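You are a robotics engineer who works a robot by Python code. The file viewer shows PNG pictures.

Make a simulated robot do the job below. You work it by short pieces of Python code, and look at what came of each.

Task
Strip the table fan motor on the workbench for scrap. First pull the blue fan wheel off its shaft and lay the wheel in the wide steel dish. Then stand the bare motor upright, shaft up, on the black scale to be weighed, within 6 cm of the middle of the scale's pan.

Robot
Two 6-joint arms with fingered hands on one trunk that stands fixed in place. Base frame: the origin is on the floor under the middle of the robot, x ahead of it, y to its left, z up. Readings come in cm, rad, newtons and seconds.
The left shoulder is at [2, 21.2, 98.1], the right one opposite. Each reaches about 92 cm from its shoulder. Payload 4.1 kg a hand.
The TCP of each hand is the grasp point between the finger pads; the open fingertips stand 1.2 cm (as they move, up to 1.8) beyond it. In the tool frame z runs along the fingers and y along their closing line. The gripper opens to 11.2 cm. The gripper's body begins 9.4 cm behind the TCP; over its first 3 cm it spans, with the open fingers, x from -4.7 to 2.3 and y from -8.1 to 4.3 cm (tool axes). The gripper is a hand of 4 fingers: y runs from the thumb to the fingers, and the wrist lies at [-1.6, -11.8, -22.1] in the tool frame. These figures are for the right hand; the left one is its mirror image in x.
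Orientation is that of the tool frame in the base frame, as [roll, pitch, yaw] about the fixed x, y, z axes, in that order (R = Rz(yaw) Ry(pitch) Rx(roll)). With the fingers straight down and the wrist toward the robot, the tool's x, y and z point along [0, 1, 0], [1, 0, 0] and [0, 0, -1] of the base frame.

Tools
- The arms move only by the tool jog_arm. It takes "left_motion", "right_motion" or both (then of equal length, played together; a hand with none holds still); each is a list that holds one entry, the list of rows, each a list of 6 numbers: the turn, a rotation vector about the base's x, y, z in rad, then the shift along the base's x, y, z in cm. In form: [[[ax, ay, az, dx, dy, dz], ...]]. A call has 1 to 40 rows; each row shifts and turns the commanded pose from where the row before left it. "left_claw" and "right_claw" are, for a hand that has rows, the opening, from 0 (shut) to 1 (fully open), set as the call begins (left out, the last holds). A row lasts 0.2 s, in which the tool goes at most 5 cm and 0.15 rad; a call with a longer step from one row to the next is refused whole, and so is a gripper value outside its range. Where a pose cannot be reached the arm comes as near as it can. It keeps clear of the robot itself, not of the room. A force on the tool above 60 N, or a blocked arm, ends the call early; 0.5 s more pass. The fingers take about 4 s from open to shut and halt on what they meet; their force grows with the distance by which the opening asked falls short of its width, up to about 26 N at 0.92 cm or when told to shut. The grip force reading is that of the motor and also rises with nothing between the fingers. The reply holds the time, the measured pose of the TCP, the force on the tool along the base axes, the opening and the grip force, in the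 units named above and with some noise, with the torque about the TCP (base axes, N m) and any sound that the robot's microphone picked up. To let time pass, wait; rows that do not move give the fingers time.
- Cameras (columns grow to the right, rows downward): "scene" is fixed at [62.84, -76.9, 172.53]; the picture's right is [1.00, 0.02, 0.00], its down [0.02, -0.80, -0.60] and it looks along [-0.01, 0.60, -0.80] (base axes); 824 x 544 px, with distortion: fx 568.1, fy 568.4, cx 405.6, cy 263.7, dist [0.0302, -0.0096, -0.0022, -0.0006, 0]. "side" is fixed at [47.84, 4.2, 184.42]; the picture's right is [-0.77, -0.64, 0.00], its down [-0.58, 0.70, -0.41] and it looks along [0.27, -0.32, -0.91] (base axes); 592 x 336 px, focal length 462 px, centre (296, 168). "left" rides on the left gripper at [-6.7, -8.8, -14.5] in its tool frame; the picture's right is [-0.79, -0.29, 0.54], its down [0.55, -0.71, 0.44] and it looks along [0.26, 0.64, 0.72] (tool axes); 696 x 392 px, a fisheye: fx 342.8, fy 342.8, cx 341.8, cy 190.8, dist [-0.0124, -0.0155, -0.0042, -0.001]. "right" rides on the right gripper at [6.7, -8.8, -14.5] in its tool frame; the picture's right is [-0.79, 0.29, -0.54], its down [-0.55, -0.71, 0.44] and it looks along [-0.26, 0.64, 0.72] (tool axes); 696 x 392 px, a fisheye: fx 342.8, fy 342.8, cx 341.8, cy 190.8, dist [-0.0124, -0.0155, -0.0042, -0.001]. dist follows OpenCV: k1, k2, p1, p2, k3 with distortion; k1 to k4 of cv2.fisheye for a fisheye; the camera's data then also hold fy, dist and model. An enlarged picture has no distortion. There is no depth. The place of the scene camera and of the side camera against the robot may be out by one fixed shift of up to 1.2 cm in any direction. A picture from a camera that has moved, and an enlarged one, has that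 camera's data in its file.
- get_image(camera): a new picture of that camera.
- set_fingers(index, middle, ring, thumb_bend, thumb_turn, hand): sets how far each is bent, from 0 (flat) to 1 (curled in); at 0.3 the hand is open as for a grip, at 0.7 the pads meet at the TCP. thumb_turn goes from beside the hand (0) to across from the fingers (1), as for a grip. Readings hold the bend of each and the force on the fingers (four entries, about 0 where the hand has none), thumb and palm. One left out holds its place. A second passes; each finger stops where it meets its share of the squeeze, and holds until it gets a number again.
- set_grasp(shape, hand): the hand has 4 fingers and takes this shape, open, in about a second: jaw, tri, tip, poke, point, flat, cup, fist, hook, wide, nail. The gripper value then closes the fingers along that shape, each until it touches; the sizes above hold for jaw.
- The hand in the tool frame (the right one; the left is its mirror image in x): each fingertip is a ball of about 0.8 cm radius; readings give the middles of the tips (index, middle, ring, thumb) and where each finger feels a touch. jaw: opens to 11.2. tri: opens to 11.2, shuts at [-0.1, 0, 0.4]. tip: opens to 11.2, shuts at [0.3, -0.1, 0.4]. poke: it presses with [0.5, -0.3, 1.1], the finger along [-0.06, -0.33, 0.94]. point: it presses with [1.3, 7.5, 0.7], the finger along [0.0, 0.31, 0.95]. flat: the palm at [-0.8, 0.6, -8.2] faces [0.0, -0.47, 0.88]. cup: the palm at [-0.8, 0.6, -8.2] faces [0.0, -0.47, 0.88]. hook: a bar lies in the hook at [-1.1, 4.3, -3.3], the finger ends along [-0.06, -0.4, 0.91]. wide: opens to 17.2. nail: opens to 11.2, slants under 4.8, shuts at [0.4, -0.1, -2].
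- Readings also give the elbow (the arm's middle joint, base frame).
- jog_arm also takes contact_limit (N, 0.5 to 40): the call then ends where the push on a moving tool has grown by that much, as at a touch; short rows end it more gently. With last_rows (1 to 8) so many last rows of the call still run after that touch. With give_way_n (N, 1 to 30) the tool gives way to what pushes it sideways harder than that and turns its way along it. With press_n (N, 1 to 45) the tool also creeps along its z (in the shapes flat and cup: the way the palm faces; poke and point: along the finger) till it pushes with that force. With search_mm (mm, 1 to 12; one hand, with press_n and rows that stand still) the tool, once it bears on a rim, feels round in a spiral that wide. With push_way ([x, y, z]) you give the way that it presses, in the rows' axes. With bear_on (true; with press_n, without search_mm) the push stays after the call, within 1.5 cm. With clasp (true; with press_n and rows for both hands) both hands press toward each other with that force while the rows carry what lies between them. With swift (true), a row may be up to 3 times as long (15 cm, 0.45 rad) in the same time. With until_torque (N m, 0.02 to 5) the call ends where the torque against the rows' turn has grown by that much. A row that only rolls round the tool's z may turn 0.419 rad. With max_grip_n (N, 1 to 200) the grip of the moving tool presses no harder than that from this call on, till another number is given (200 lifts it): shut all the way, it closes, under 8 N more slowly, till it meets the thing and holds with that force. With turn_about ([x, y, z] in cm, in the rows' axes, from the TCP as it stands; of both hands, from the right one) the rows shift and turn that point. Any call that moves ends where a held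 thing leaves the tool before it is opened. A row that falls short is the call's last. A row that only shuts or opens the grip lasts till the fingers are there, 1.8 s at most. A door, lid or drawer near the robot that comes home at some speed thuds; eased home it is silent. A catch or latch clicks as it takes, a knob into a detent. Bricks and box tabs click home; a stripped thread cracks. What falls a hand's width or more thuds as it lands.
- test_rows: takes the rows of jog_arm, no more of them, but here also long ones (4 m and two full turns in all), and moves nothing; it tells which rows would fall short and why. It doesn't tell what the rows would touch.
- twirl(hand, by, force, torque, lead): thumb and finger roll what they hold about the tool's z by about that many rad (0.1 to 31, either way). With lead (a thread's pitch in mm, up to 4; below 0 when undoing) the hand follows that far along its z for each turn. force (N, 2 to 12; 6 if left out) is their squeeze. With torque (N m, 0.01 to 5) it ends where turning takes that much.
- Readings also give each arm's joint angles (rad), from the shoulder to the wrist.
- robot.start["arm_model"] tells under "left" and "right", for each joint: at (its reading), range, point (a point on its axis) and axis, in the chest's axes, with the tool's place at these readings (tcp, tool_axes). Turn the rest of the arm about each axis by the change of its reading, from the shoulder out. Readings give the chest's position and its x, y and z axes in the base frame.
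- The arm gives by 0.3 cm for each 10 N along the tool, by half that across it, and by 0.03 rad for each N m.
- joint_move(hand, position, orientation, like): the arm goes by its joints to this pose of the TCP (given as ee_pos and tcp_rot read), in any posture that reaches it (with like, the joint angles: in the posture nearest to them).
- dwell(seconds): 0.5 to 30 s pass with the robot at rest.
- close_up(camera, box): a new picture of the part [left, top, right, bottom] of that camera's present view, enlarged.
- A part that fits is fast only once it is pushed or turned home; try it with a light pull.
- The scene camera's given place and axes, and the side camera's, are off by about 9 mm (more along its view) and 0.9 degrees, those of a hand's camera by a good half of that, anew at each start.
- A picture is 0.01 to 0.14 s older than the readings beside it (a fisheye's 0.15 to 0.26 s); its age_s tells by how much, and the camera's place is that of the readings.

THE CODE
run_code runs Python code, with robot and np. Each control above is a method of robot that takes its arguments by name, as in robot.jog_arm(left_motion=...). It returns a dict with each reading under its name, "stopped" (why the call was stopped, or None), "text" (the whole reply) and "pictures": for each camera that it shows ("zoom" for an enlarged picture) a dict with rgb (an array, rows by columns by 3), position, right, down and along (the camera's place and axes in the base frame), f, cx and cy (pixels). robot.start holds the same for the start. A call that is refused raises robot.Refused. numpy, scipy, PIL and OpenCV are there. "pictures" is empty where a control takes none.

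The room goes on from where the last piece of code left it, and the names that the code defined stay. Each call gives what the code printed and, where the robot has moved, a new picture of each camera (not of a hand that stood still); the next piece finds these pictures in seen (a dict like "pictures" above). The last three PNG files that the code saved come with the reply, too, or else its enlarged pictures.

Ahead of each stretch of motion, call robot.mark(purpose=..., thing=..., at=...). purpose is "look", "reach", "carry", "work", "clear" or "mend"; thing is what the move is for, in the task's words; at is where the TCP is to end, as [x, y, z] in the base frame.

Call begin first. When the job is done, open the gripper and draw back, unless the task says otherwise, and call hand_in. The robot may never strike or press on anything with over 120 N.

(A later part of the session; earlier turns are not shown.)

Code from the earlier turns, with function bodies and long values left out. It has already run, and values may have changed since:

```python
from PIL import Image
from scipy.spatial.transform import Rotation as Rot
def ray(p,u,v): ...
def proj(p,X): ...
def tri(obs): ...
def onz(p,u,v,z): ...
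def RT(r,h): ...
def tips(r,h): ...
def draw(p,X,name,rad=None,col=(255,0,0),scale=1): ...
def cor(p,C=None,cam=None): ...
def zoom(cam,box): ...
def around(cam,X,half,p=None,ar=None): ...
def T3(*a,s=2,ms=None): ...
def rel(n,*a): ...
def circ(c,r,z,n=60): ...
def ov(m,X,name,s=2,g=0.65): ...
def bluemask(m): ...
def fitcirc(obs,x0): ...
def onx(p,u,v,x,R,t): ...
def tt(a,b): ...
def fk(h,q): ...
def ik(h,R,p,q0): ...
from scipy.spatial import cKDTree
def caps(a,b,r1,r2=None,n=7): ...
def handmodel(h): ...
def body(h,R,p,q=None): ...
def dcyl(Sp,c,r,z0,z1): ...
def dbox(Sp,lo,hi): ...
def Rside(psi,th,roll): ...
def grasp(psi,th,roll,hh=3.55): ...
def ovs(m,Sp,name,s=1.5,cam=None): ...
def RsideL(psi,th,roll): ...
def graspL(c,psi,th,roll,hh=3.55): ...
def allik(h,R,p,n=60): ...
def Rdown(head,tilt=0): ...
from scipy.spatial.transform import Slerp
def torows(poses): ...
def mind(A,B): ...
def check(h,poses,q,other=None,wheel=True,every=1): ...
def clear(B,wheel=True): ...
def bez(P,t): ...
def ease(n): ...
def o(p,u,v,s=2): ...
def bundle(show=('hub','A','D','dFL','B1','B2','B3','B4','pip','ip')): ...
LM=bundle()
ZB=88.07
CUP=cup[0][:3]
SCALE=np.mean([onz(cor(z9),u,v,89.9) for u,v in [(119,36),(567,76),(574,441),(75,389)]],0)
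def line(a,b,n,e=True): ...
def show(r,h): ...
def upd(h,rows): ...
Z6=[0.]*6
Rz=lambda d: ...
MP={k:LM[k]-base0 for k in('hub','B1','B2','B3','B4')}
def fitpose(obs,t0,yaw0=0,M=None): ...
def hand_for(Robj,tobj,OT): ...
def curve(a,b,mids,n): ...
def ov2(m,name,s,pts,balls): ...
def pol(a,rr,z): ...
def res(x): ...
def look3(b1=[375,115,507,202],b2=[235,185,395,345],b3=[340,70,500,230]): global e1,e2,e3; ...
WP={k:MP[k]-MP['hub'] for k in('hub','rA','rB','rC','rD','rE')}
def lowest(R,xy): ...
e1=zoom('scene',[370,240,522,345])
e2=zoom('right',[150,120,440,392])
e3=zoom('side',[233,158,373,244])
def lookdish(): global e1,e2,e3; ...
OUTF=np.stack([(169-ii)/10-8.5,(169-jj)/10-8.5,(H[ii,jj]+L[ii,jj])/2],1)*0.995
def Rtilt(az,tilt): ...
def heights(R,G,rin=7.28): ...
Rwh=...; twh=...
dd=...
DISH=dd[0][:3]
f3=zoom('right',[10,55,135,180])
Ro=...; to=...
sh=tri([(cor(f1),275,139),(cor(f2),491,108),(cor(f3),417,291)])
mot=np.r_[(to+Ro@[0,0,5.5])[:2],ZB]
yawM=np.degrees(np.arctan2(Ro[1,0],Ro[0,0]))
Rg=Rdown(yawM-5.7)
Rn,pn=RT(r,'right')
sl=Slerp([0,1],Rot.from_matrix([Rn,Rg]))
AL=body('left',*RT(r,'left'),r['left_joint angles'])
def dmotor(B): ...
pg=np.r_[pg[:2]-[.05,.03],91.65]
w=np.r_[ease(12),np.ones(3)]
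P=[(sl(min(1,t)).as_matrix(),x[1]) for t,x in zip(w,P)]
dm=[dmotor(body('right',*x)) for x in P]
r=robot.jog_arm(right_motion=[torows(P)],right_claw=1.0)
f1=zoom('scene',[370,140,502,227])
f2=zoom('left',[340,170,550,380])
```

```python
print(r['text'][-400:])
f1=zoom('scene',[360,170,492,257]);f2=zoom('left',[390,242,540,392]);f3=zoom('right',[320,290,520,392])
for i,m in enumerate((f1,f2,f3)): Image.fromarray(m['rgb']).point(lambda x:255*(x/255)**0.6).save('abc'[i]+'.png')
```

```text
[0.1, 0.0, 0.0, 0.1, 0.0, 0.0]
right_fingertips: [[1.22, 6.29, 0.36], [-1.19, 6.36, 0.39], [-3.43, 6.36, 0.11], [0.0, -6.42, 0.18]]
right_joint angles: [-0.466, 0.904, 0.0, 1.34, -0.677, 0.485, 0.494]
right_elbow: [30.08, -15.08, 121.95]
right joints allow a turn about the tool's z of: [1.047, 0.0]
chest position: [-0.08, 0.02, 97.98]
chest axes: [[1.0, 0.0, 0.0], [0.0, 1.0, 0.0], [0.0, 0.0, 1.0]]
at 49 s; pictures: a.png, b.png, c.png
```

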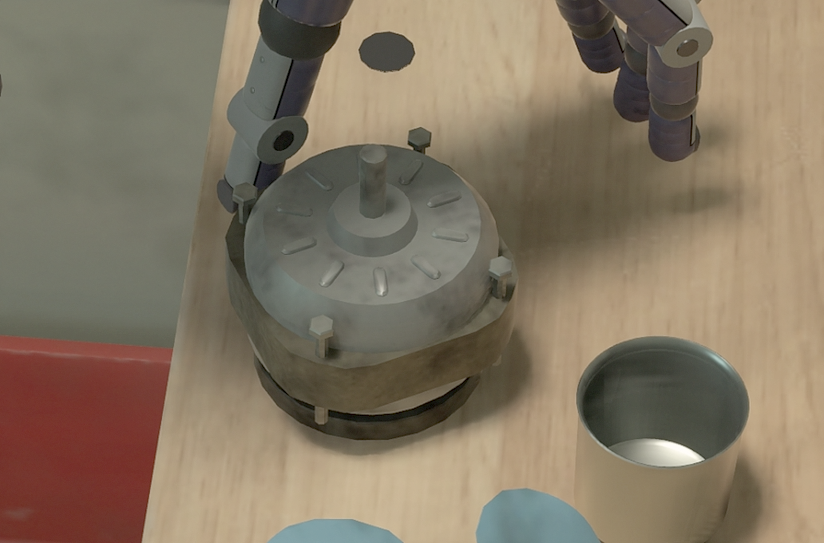

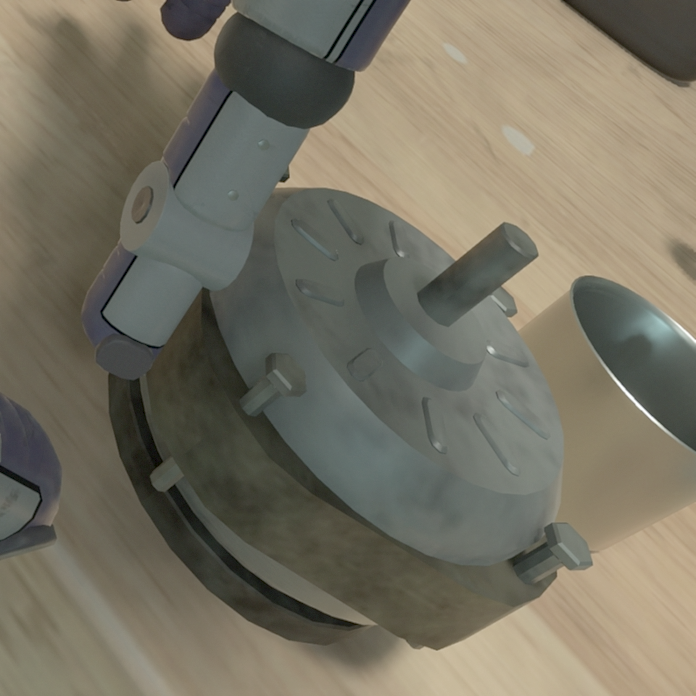

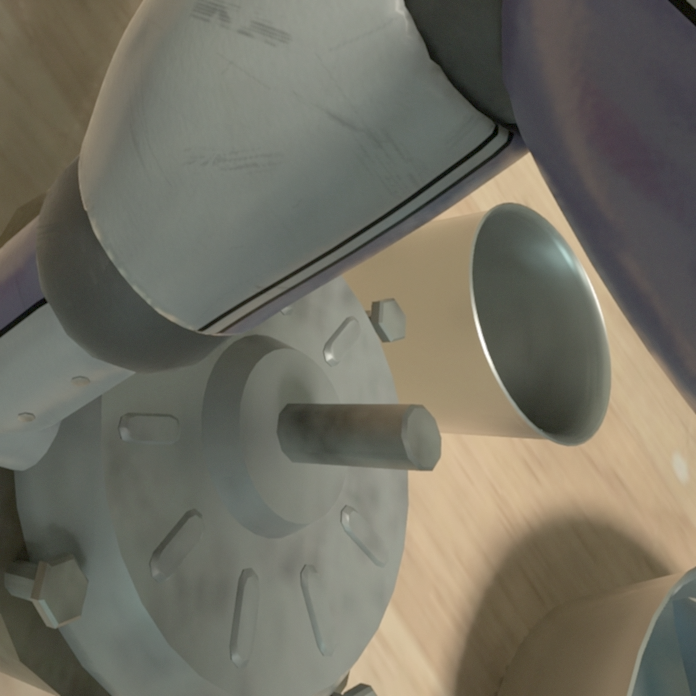

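```python
Ro,to=fitpose([('B1',f1,321,325),('B2',f1,244,191),('B3',f1,501,265),('B4',f1,420,135),('B1e',f1,321,420),('B1',f2,573,546),('B2',f2,288,371),('B2',f3,68,590),('B3',f3,393,319)],mot,29)
sh=tri([(cor(f1),373,154),(cor(f2),520,242),(cor(f3),421,437)]);print(sh)
old=mot.copy();mot=np.r_[(to+Ro@[0,0,5.5])[:2],ZB];yawM=np.degrees(np.arctan2(Ro[1,0],Ro[0,0]));print(mot,yawM,mot-old)
Rn,pn=RT(r,'right');print('motor in tool',Rn.T@(mot-pn),'thumb',tips(r,'right')[3],dmotor(body('right',Rn,pn)))
print('bench edge',onz(cor(f1),143,540,ZB),onz(cor(f1),203,170,ZB))
Rg=Rdown(yawM-5.7);pg=np.r_[(mot-Rg@[-.55,0,0])[:2],91.65];print(pg)
q,e=ik('right',Rg,pg,r['right_joint angles']);print(q,mind(AL,body('right',Rg,pg,q)),clear(body('right',Rg,pg,q),False))
```

```text
base [63.944 -3.789 87.939] up [ 0.006 -0.01   1.   ] yaw 29.5 hub [64.034 -3.875 99.327] res [0.09 0.04 0.06 0.08 0.01 0.1  0.11 0.08 0.08]
(array([63.955, -3.876, 96.581]), [0.07, 0.07, 0.03])
[63.977 -3.841 88.07 ] 29.518068827634853 [-2.535 -5.982  0.   ]
motor in tool [-4.904 -4.53   3.35 ] thumb [60.311 -0.091 91.259] 0.1
bench edge [ 57.266 -11.42   88.07 ] [58.673  3.637 88.07 ]
[63.754 -3.338 91.65 ]
[-0.387  0.757  0.     1.585 -0.776  0.365  0.539] (5.7, 'cam', 'cam') {'cup': (2.6, 'ring'), 'dish': (10.3, 'ring'), 'bench': (2.3, 'index'), 'vise': (16.4, 'index')}
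at 49 s; pictures: none, as the robot has not moved
```

```python
def mf(x,y,z=91.65): return np.r_[(mot+Rg@[x,y,0])[:2],z]
P=curve((Rn,pn),(Rg,pg),[mf(5.8,1.6),mf(5.0,-0.3)],10)
print([dmotor(body('right',*x)) for x in P]);qs=check('right',P,np.array(r['right_joint angles']),AL,False)
mm=min(mind(AL,body('right',*x,q))[0] for x,q in zip(P,qs));assert mm>2
t=robot.test_rows(right_motion=[torows(P)])['text'];print(t);assert t.startswith('every')
robot.mark(purpose='mend',thing='bare motor',at=[float(x) for x in pg])
r=robot.jog_arm(right_motion=[torows(P)]);show(r,'right');print(pg)
f1=zoom('scene',[360,165,492,252]);f2=zoom('left',[380,222,550,392]);f3=zoom('right',[220,170,440,392])
X=np.array([Ro@MP[k]+to for k in('B1','B2','B3','B4')]+[sh[0]])
for i,m in enumerate((f1,f2,f3)): ov2(m,'abc'[i]+'.png',1,X,tips(r,'right'))
```

```text
[0.1, 0.2, 0.4, 0.5, 0.4, 0.3, 0.4, 0.6, 0.5, 0.4, 0.5]
0 [66.2  2.5 91.4] [-0.47  0.9   1.34 -0.67  0.49  0.49] 0.0 {'bench': (2.0, 'middle')} (5.6, 'cam', 'index')
1 [65.8  2.4 91.4] [-0.47  0.89  1.37 -0.69  0.47  0.51] 0.0 {'bench': (2.1, 'middle')} (5.6, 'cam', 'index')
2 [65.1  2.3 91.5] [-0.47  0.87  1.42 -0.73  0.45  0.55] 0.0 {'bench': (2.1, 'middle')} (5.6, 'cam', 'index')
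3 [64.3  2.  91.5] [-0.47  0.84  1.47 -0.78  0.43  0.6 ] 0.0 {'bench': (2.2, 'middle')} (5.1, 'thumb', 'thumb')
4 [63.6  1.6 91.6] [-0.46  0.82  1.53 -0.82  0.41  0.65] 0.0 {'bench': (2.2, 'middle')} (4.5, 'thumb', 'thumb')
5 [63.   0.9 91.6] [-0.45  0.79  1.57 -0.85  0.39  0.68] 0.0 {'bench': (2.3, 'middle')} (4.0, 'thumb', 'thumb')
6 [62.8  0.1 91.6] [-0.44  0.78  1.6  -0.87  0.37  0.68] 0.0 {'bench': (2.3, 'middle')} (4.1, 'thumb', 'thumb')
7 [62.8 -0.9 91.6] [-0.43  0.76  1.61 -0.86  0.36  0.66] 0.0 {'bench': (2.3, 'middle')} (4.5, 'thumb', 'thumb')
8 [63.1 -1.9 91.6] [-0.41  0.76  1.61 -0.84  0.36  0.62] 0.0 {'cup': (4.1, 'ring'), 'bench': (2.3, 'middle')} (4.9, 'cam', 'cam')
9 [63.5 -2.8 91.6] [-0.4   0.76  1.6  -0.8   0.36  0.57] 0.0 {'cup': (3.2, 'ring'), 'bench': (2.3, 'middle')} (5.3, 'cam', 'cam')
10 [63.8 -3.3 91.6] [-0.39  0.76  1.58 -0.78  0.37  0.54] 0.0 {'cup': (2.6, 'ring'), 'bench': (2.3, 'index')} (5.7, 'cam', 'cam')
every row is in reach
right fingertips at the last pose, as now bent (base frame): [[69.0, 0.3, 91.3], [70.1, -1.7, 91.3], [71.0, -3.8, 91.6], [57.9, -5.9, 91.5]]
t 51.9 stopped None
right_ee_pos: [63.67, -3.24, 91.61]
right_tcp_rot: [3.138, 0.002, 1.978]
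right_force: [0.3, -0.2, 0.4]
right_torque: [0.02, 0.0, -0.02]
right_grip_width: 10.74
right_finger_force: 0.1
right_shape: jaw
right_bend: [0.3, 0.3, 0.3, 0.33, 0.97]
right_finger forces: [0.1, 0.0, 0.1, 0.0, 0.1, 0.0]
right_fingertips: [[1.22, 6.29, 0.36], [-1.19, 6.36, 0.39], [-3.43, 6.36, 0.11], [0.0, -6.42, 0.18]]
right_joint angles: [-0.386, 0.754, 0.0, 1.599, -0.815, 0.356, 0.581]
right_elbow: [28.13, -19.42, 125.03]
right joints allow a turn about the tool's z of: [0.0, 0.0]
[63.754 -3.338 91.65 ]
at 52 s; pictures: scene, right, side, a.png, b.png, c.png
```

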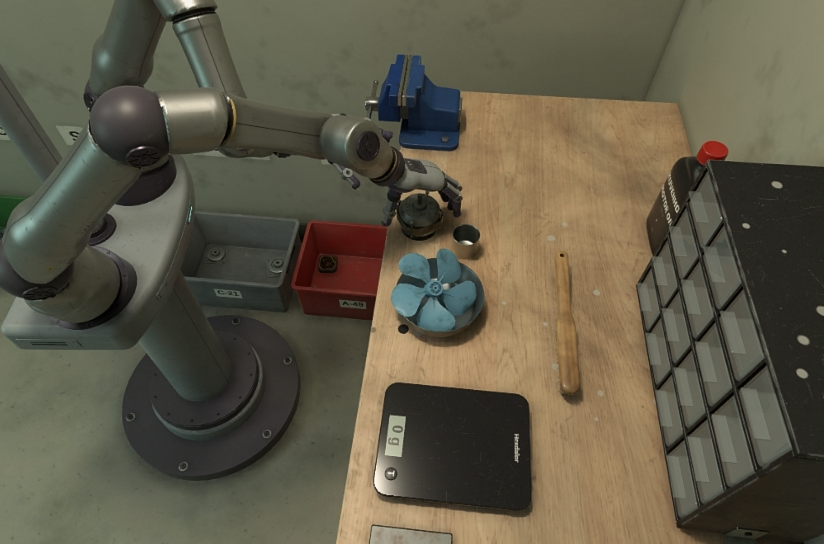

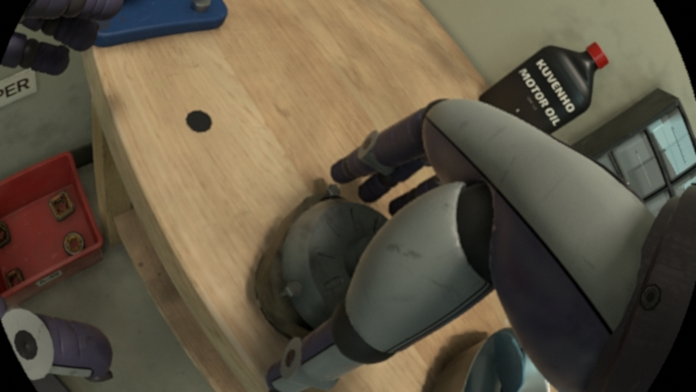

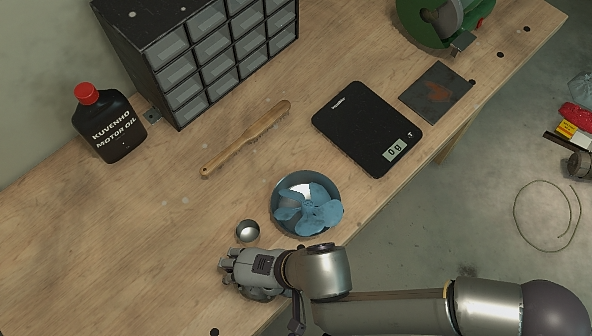

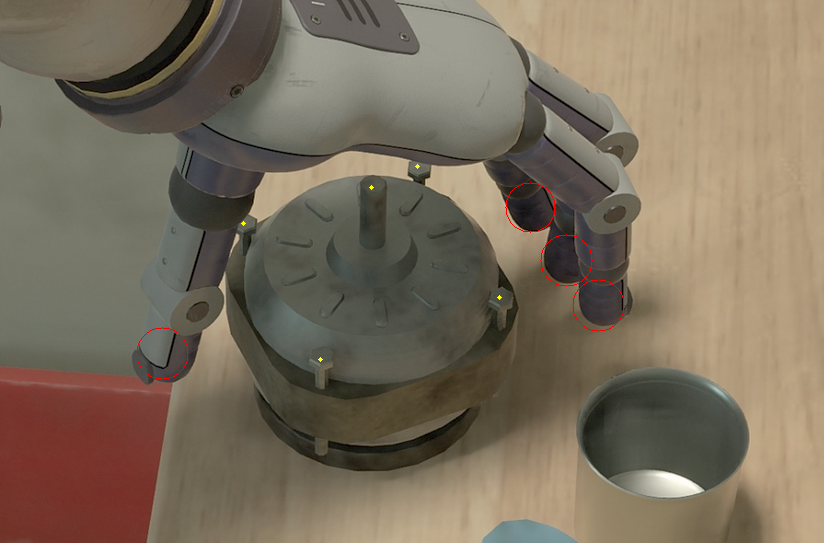

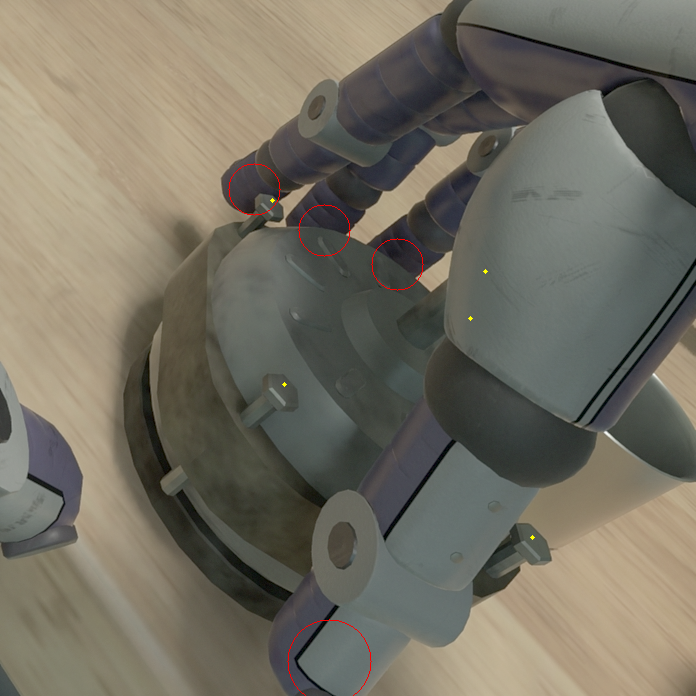

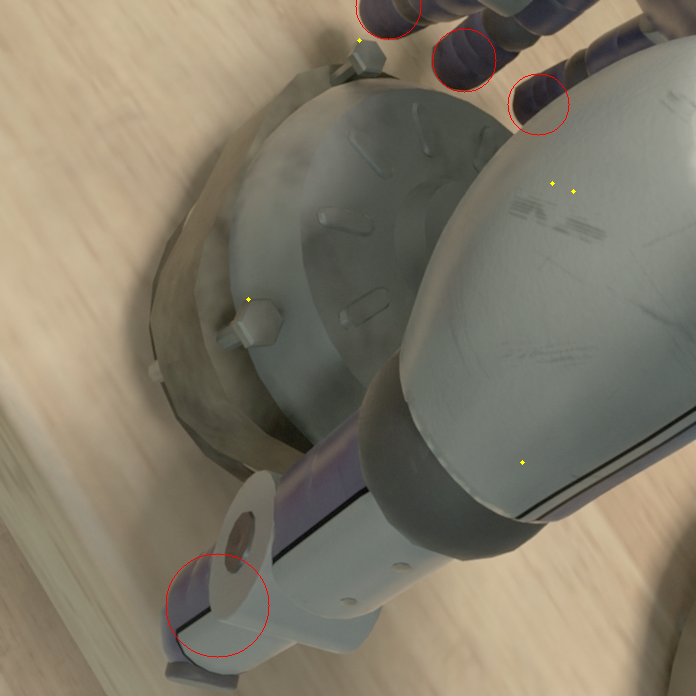

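```python
robot.mark(purpose='reach',thing='bare motor',at=[float(x) for x in pg])
r=robot.jog_arm(right_motion=[[Z6]],right_claw=0.0);show(r,'right')
GM=RT(r,'right');ff=r['right_finger forces']
if 6.8<r['right_grip_width']<8.4 and ff[4]>12 and sum(f>2 for f in ff[:3])>=2:
    robot.mark(purpose='carry',thing='bare motor',at=[69.8,-46.2,93.5])
    r=robot.jog_arm(right_motion=[[[0,0,0,0,0,z] for z in (.2,.4,.6,.7,.6)]]);show(r,'right')
f1=zoom('scene',[360,160,492,247]);f2=zoom('left',[380,202,570,392]);f3=zoom('right',[220,170,440,392])
for i,m in enumerate((f1,f2,f3)): Image.fromarray(m['rgb']).point(lambda x:255*(x/255)**0.6).save('abc'[i]+'.png')
```

```text
t 54.2 stopped None
right_ee_pos: [63.64, -3.19, 91.65]
right_tcp_rot: [3.138, 0.003, 1.982]
right_force: [-0.3, 0.3, -0.2]
right_mean force: [0.05, -0.06, 0.08]
right_torque: [0.02, -0.02, 0.11]
right_grip_width: 7.36
right_finger_force: 26.6
right_shape: jaw
right_bend: [0.44, 0.44, 0.46, 0.44, 0.99]
right_finger forces: [12.2, 7.7, 3.6, 0.0, 23.2, 0.0]
right_fingertips: [[1.0, 4.3, 0.5], [-1.03, 4.39, 0.44], [-3.21, 4.27, 0.05], [0.02, -4.49, 0.4]]
right_touch: [[0.95, 3.81, 0.51], [-1.1, 3.79, 0.4], [-3.14, 3.66, 0.06], [-0.02, -4.04, 0.4]]
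right_joint angles: [-0.387, 0.754, 0.0, 1.597, -0.812, 0.358, 0.578]
right_elbow: [28.01, -19.71, 124.7]
right joints allow a turn about the tool's z of: [0.0, 0.0]
t 55.7 stopped None
right_ee_pos: [63.84, -3.39, 94.11]
right_tcp_rot: [3.138, -0.002, 1.981]
right_force: [0.2, 0.3, -8.1]
right_torque: [0.05, 0.03, 0.01]
right_grip_width: 7.27
right_finger_force: 26.4
right_shape: jaw
right_bend: [0.45, 0.44, 0.46, 0.45, 0.99]
right_finger forces: [13.3, 7.7, 3.4, 0.1, 24.5, 0.0]
right_fingertips: [[1.0, 4.3, 0.5], [-1.16, 4.3, 0.39], [-3.14, 4.21, -0.04], [0.12, -4.53, 0.41]]
right_touch: [[0.84, 3.78, 0.45], [-1.12, 3.75, 0.4], [-3.12, 3.75, 0.02], [0.05, -3.96, 0.39]]
right_joint angles: [-0.41, 0.733, 0.0, 1.532, -0.677, 0.431, 0.452]
right_elbow: [27.18, -19.4, 125.52]
right joints allow a turn about the tool's z of: [0.0, 0.0]
at 56 s; pictures: scene, right, side, a.png, b.png, c.png
```

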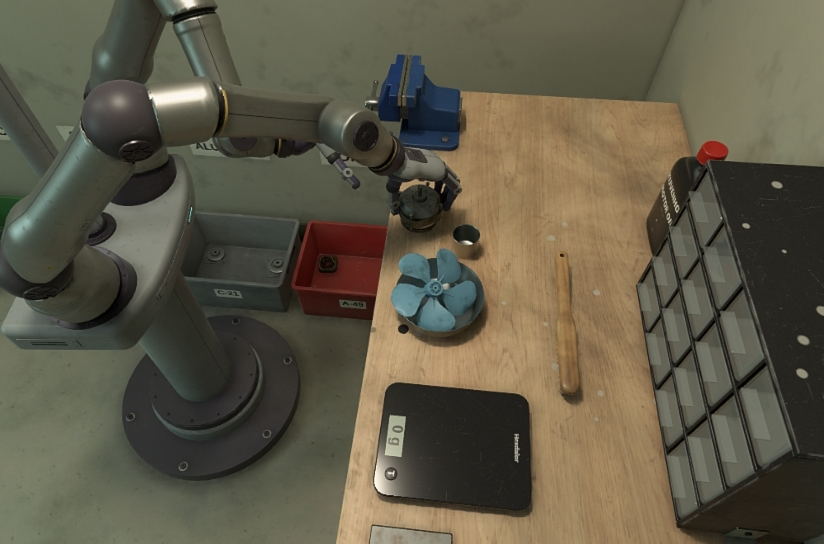

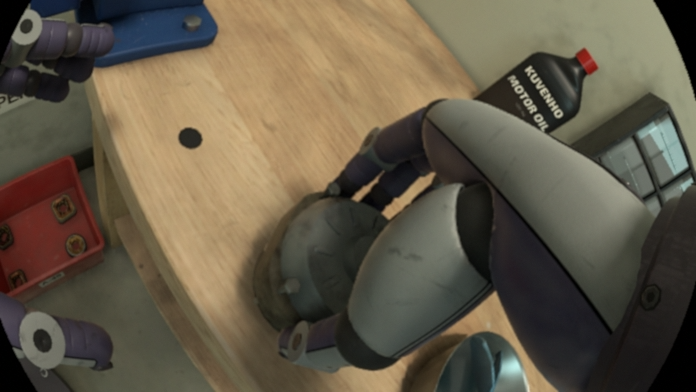

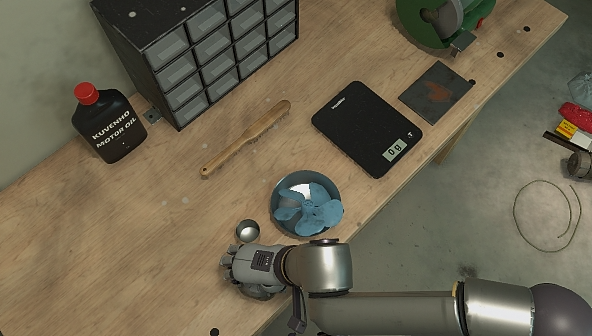

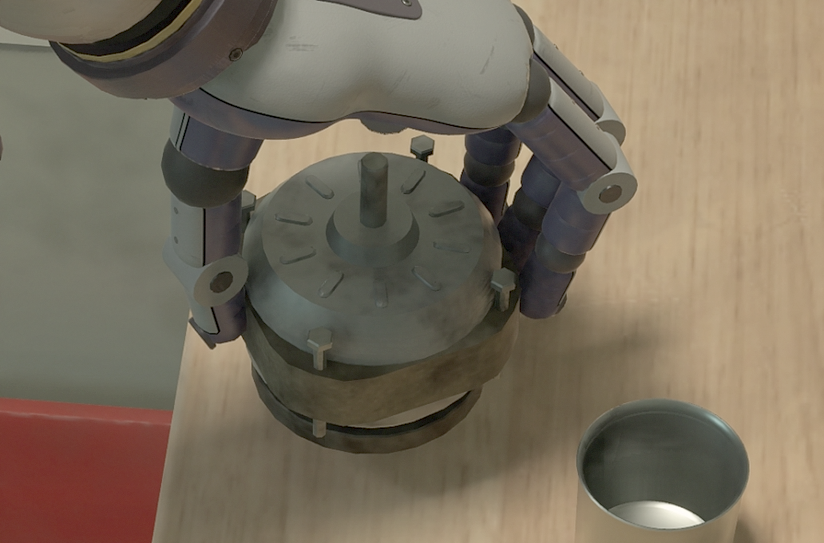

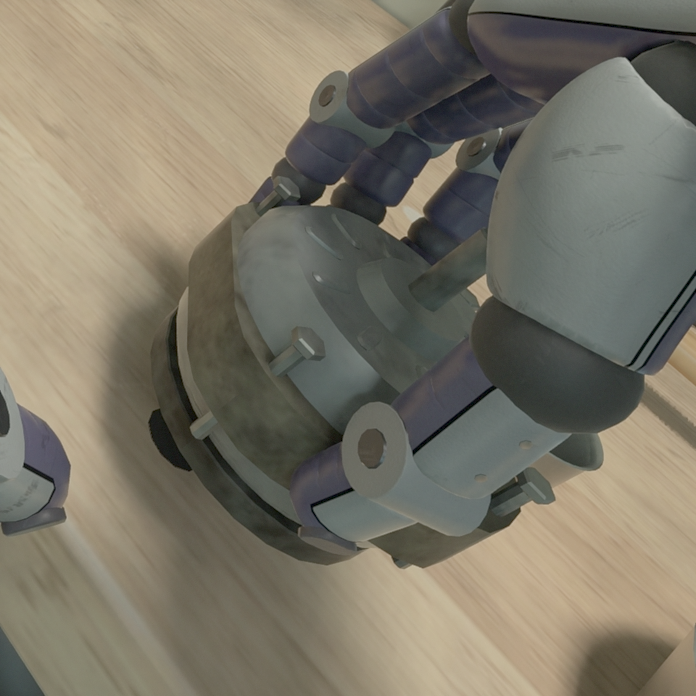

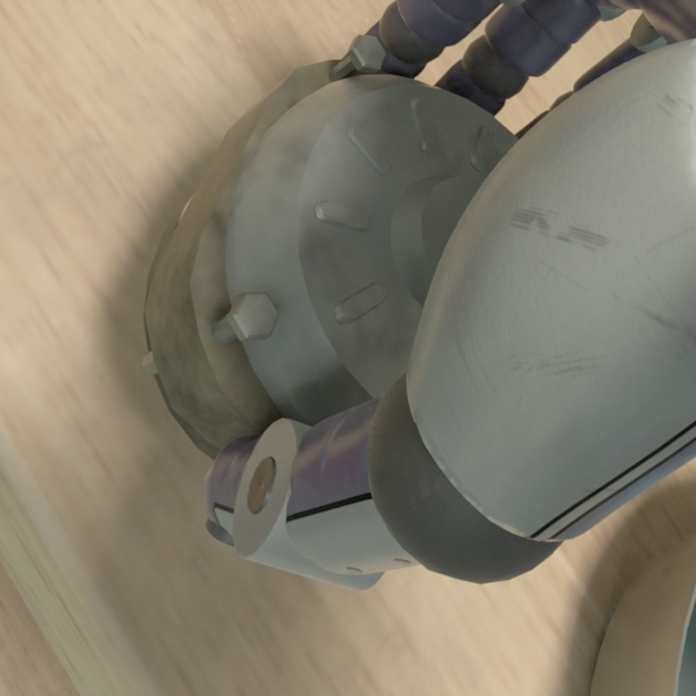

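```python
Rn,pn=RT(r,'right');MT=GM[0].T@(mot-GM[1])
Rs=Rdown(-10);ps=np.array([69.6,-46.7,89.9+0.9])-Rs@MT
P=curve((Rn,pn),(Rs,ps),[pn+[0,0,10],np.array([65,-8,106.]),np.array([67.5,-36,104.5]),ps+[0,0,8]],26)
WW=cKDTree(OUTF@Rwh.T+twh);out=[]
for R,p in P:
    b=R@MT+p;ring=np.vstack([circ(b,3.6,b[2],24),circ(b,4.6,b[2]+1.2,24),circ(b,2,b[2],12)])
    out.append(round(float(min(WW.query(ring)[0].min(),dcyl(np.c_[ring,np.zeros(len(ring))],DISH,7.5,ZB,92.4),dcyl(np.c_[ring,np.zeros(len(ring))],CUP,2.5,ZB,92.8))),1))
print(out);assert min(out)>2.5
qs=check('right',P,np.array(r['right_joint angles']),AL,False,4)
t=robot.test_rows(right_motion=[torows(P)])['text'];print(t);assert t.startswith('every')
robot.mark(purpose='carry',thing='bare motor',at=[float(x) for x in ps-[0,0,.9]])
r=robot.jog_arm(right_motion=[torows(P)]);show(r,'right');print(ps)
```

```text
[3.0, 3.0, 3.0, 3.2, 3.8, 4.2, 4.7, 5.4, 4.7, 3.9, 4.0, 4.4, 4.5, 5.3, 6.6, 7.3, 6.9, 7.4, 8.7, 9.8, 10.7, 11.4, 11.9, 12.2, 12.3, 12.4, 12.4]
0 [63.8 -3.4 94.1] [-0.41  0.74  1.53 -0.67  0.43  0.45] 0.0 {'cup': (2.9, 'ring'), 'bench': (4.8, 'middle')} (5.9, 'cam', 'cam')
4 [63.9 -3.8 97.8] [-0.44  0.71  1.45 -0.63  0.54  0.44] 0.0 {} (7.2, 'thumb', 'thumb')
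8 [ 64.5  -8.  102.2] [-0.41  0.66  1.36 -0.59  0.67  0.42] 0.0 {} (11.3, 'cam', 'cam')
12 [ 66.  -19.3 104. ] [-0.26  0.6   1.27 -0.51  0.75  0.28] 0.0 {} (18.6, 'cam', 'cam')
16 [ 67.8 -33.9 102.8] [-0.02  0.65  1.04 -0.38  0.83  0.05] 0.0 {} (23.5, 'upper', 'fore')
20 [ 69.2 -43.3  99.4] [ 0.13  0.77  0.8  -0.31  0.88 -0.06] 0.0 {} (23.7, 'upper', 'fore')
24 [ 69.7 -45.9  95.6] [ 0.18  0.8   0.84 -0.36  0.79  0.01] 0.0 {} (24.0, 'upper', 'fore')
26 [ 69.7 -46.   94.4] [ 0.19  0.8   0.9  -0.39  0.74  0.06] 0.0 {} (24.1, 'upper', 'fore')
every row is in reach
right fingertips at the last pose, as now bent (base frame): [[74.0, -45.7, 94.0], [73.6, -47.7, 94.1], [73.2, -49.8, 94.5], [65.2, -45.1, 94.1]]
t 61.3 stopped None
right_ee_pos: [69.71, -45.93, 94.38]
right_tcp_rot: [-3.14, 0.001, 1.404]
right_force: [0.2, -0.4, -8.0]
right_torque: [0.08, -0.04, 0.01]
right_grip_width: 7.21
right_finger_force: 26.4
right_shape: jaw
right_bend: [0.45, 0.45, 0.46, 0.44, 0.99]
right_finger forces: [13.5, 7.5, 3.9, 0.0, 24.8, 0.0]
right_fingertips: [[0.94, 4.23, 0.48], [-1.16, 4.3, 0.39], [-3.14, 4.21, -0.04], [0.0, -4.62, 0.39]]
right_touch: [[0.91, 3.71, 0.47], [-1.06, 3.8, 0.43], [-3.13, 3.68, 0.03], [0.03, -3.98, 0.43]]
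right_joint angles: [0.188, 0.798, 0.0, 0.897, -0.38, 0.745, 0.049]
right_elbow: [30.64, -34.21, 118.08]
right joints allow a turn about the tool's z of: [1.047, -0.349]
[ 69.69  -45.984  94.382]
at 61 s; pictures: scene, right, side
```

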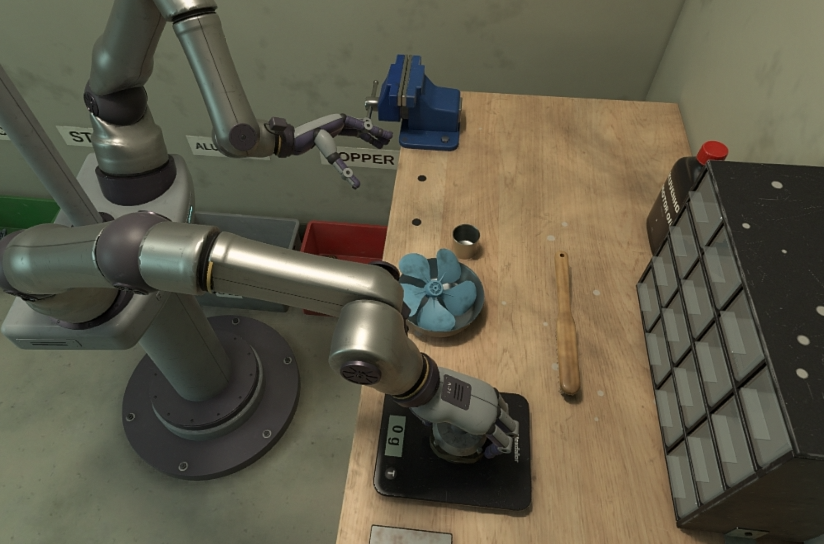

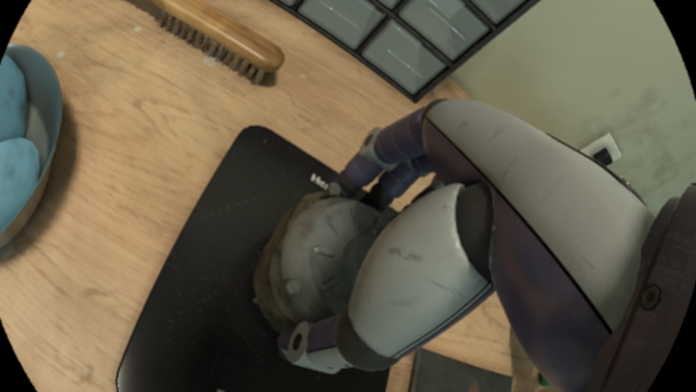

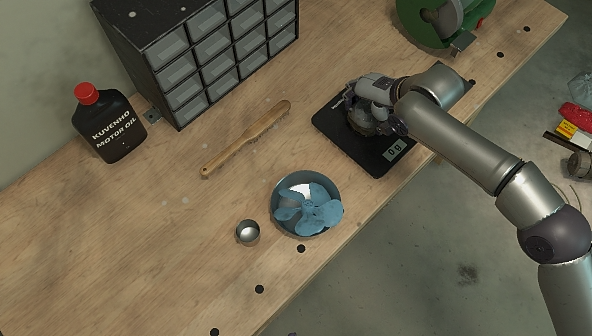

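```python
r=robot.jog_arm(right_motion=[[[0,0,0,0,0,-.25]]*2+[[0,0,0,0,0,-.15]]*9],contact_limit=8);show(r,'right')
z=zoom('scene',[350,370,560,520])
```

```text
t 63.8 stopped stopped in row 10 (right hand): the force on the tool changed by as much as was asked; the commanded pose now lies on the row's line, as far along as the tool got
right_ee_pos: [69.66, -45.94, 93.43]
right_tcp_rot: [-3.14, 0.004, 1.403]
right_force: [-0.4, 1.5, -5.9]
right_torque: [-0.03, -0.02, -0.03]
right_grip_width: 7.22
right_finger_force: 25.7
right_shape: jaw
right_bend: [0.45, 0.45, 0.46, 0.44, 0.99]
right_finger forces: [13.3, 7.8, 3.6, 0.0, 25.2, 0.1]
right_fingertips: [[0.94, 4.23, 0.48], [-1.16, 4.3, 0.39], [-3.14, 4.21, -0.04], [0.0, -4.62, 0.39]]
right_touch: [[0.93, 3.83, 0.48], [-1.2, 3.76, 0.37], [-3.08, 3.59, -0.06], [-0.04, -3.96, 0.43]]
right_joint angles: [0.194, 0.799, 0.0, 0.93, -0.391, 0.712, 0.059]
right_elbow: [30.63, -34.34, 118.13]
right joints allow a turn about the tool's z of: [1.047, -0.349]
stopped in row 10 (right hand): the force on the tool changed by as much as was asked; the commanded pose now lies on the row's line, as far along as the tool got
at 64 s; pictures: scene, right, side, 144_zoom.png
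```

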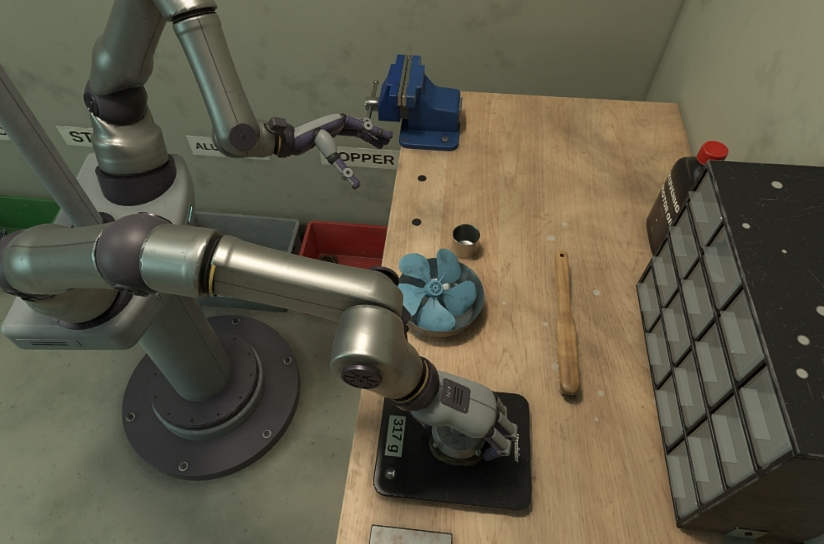

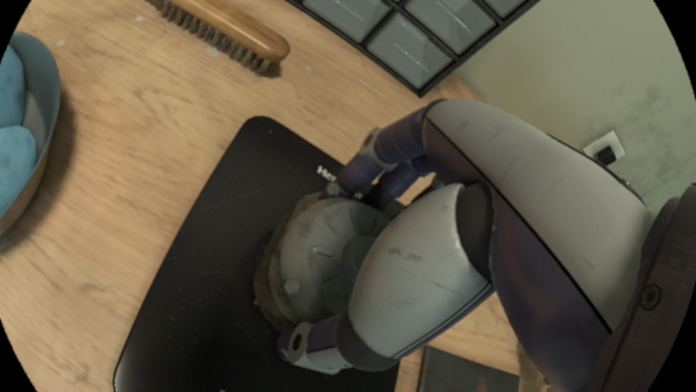

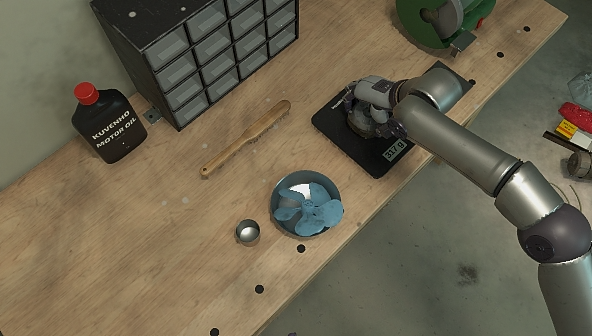

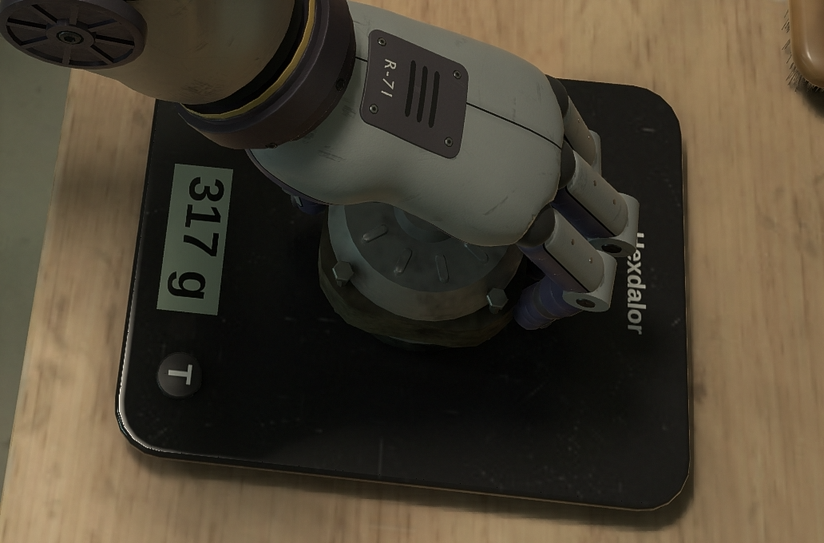

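```python
Rn,pn=RT(r,'right');pe=np.array([60.,-42,108])
P=curve((Rn,pn),(Rn,pe),[pn+[0,0,7],pn+[0,0,11.5]],12)
t=robot.test_rows(right_motion=[torows(P)])['text'];print(t);assert t.startswith('every')
mb=Rn@MT+pn
def dm2(B):
    out=9
    for k,v in B.items():
        s=v.copy();s[:,:3]=(s[:,:3]-mb)@Rz(-10)
        out=min(out,dbox(s,(-3.85,-3.85,0),(3.85,3.85,4.5)),dbox(s,(-3.3,-3.3,0),(3.3,3.3,5.6)),dcyl(s,(0,0),3.2,0,6.4),dcyl(s,(0,0),.5,0,9))
    return round(float(out),1)
dm=[dm2(body('right',*x)) for x in P];print(dm);assert min(dm)>.5
robot.mark(purpose='clear',thing='bare motor',at=[float(x) for x in pe])
r=robot.jog_arm(right_motion=[[Z6]],right_claw=1.0);show(r,'right')
if r['right_grip_width']>10 and max(r['right_finger forces'])<1:
    r=robot.jog_arm(right_motion=[torows(P)]);show(r,'right')
f1=zoom('scene',[350,370,560,520]);f2=zoom('side',[290,75,460,185]);f3=zoom('side',[233,158,373,244])
for i,m in enumerate((f1,f2,f3)): Image.fromarray(m['rgb']).point(lambda x:255*(x/255)**0.65).save('abc'[i]+'.png')
```

```text
every row is in reach
right fingertips at the last pose, as now bent (base frame): [[64.2, -41.7, 107.5], [63.9, -43.8, 107.6], [63.5, -45.9, 108.0], [55.4, -41.2, 107.6]]
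[0.9, 1.1, 1.6, 2.2, 2.8, 3.8, 4.6, 4.9, 5.3, 6.1, 7.1, 8.0, 8.7]
t 65.8 stopped None
right_ee_pos: [69.66, -45.93, 93.42]
right_tcp_rot: [-3.142, 0.002, 1.403]
right_force: [0.1, 0.3, -1.2]
right_mean force: [0.24, 0.16, -1.0]
right_torque: [0.04, 0.02, -0.02]
right_grip_width: 10.7
right_finger_force: 0.1
right_shape: jaw
right_bend: [0.3, 0.3, 0.3, 0.34, 0.97]
right_finger forces: [0.1, 0.0, 0.0, 0.1, 0.0, 0.0]
right_fingertips: [[1.26, 6.36, 0.45], [-1.12, 6.33, 0.5], [-3.44, 6.39, 0.01], [0.09, -6.45, 0.25]]
right_joint angles: [0.195, 0.799, 0.0, 0.93, -0.391, 0.71, 0.059]
right_elbow: [30.63, -34.34, 118.13]
right joints allow a turn about the tool's z of: [1.047, -0.349]
t 68.8 stopped None
right_ee_pos: [59.84, -41.79, 107.9]
right_tcp_rot: [-3.142, 0.004, 1.403]
right_force: [0.4, -0.4, 0.0]
right_torque: [-0.02, -0.05, -0.03]
right_grip_width: 10.7
right_finger_force: 0.1
right_shape: jaw
right_bend: [0.3, 0.3, 0.3, 0.34, 0.97]
right_finger forces: [0.0, 0.0, 0.0, 0.0, 0.1, 0.1]
right_fingertips: [[1.26, 6.36, 0.45], [-1.12, 6.33, 0.5], [-3.44, 6.39, 0.01], [0.09, -6.45, 0.25]]
right_joint angles: [0.056, 0.398, 0.0, 1.258, -0.471, 0.834, 0.195]
right_elbow: [19.8, -33.52, 128.34]
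right joints allow a turn about the tool's z of: [1.396, -0.698]
at 69 s; pictures: scene, right, side, a.png, b.png, c.png
```

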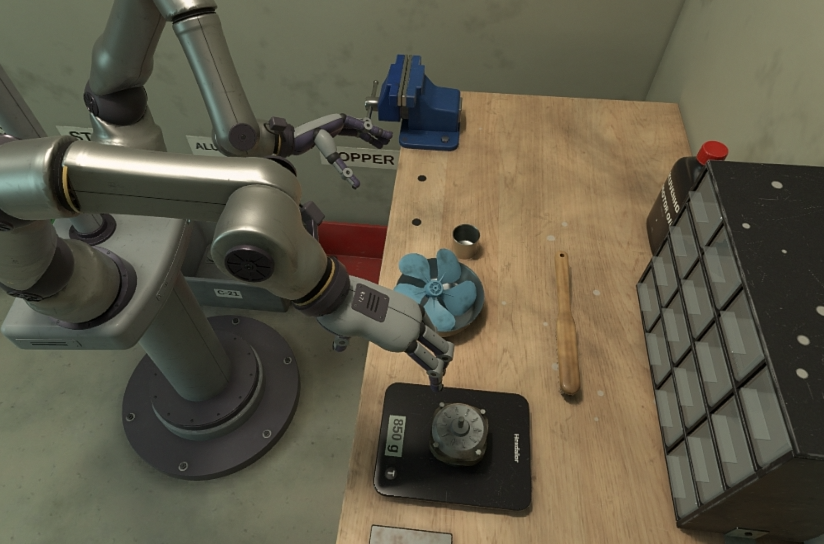

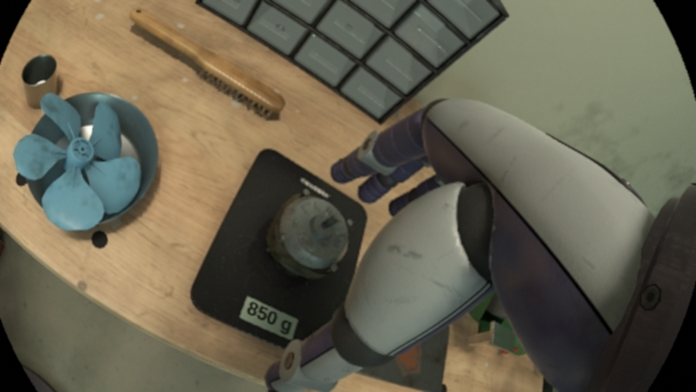

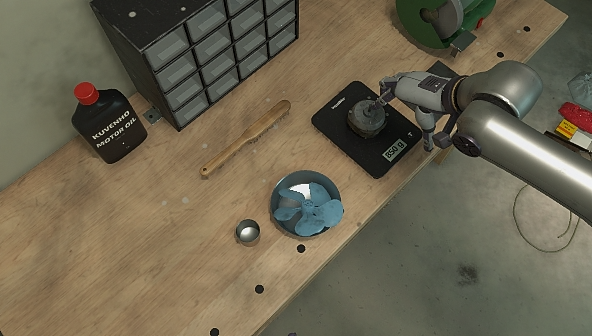

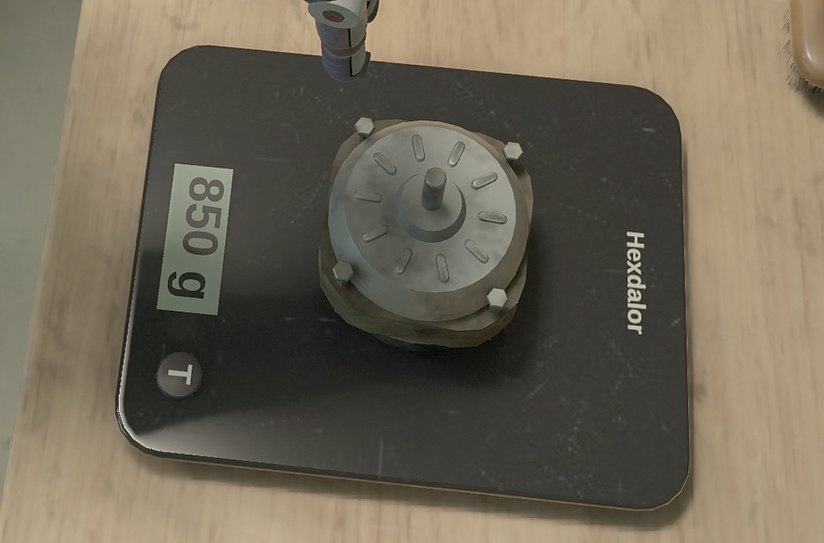

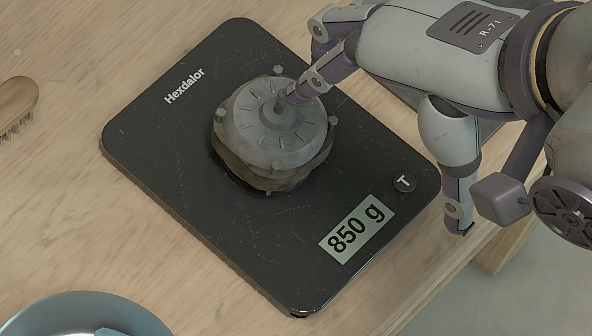

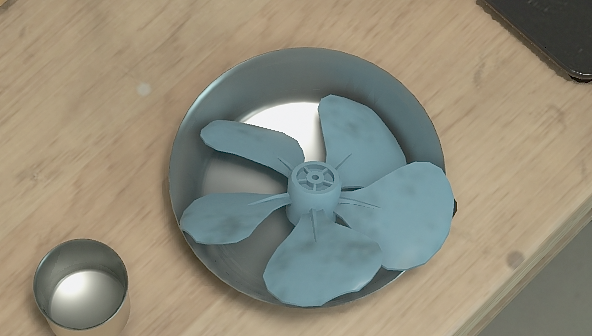

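```python
Ro,to=fitpose([('B1',f1,343,270),('B2',f1,365,125),('B3',f1,497,297),('B4',f1,514,150),('B2',f2,276,165),('B1',f2,333,120),('B3',f2,278,69),('B4',f2,221,112)],[69.6,-46.7,89.9],-4)
print('offset from pan middle',to-SCALE,np.hypot(*(to-SCALE)[:2]))
print('display corner now',onz(cor(f1),175,163,89.9),'before',LM['dNL'])
print('wheel hub px now (315,177), predicted',proj(cor(f3),twh))
```

```text
base [ 69.306 -46.586  89.897] up [ 0.012 -0.007  1.   ] yaw -4.1 hub [ 69.473 -46.661 101.283] res [0.02 0.03 0.03 0.04 0.03 0.03 0.02 0.02]
offset from pan middle [ 0.357  0.047 -0.003] 0.3603088282803379
display corner now [ 59.453 -42.687  89.9  ] before [ 59.431 -42.737  89.898]
wheel hub px now (315,177), predicted [[315.586 176.003]]
at 69 s; pictures: none, as the robot has not moved
```

Request:
hand_in()

```text
Handed in.
```

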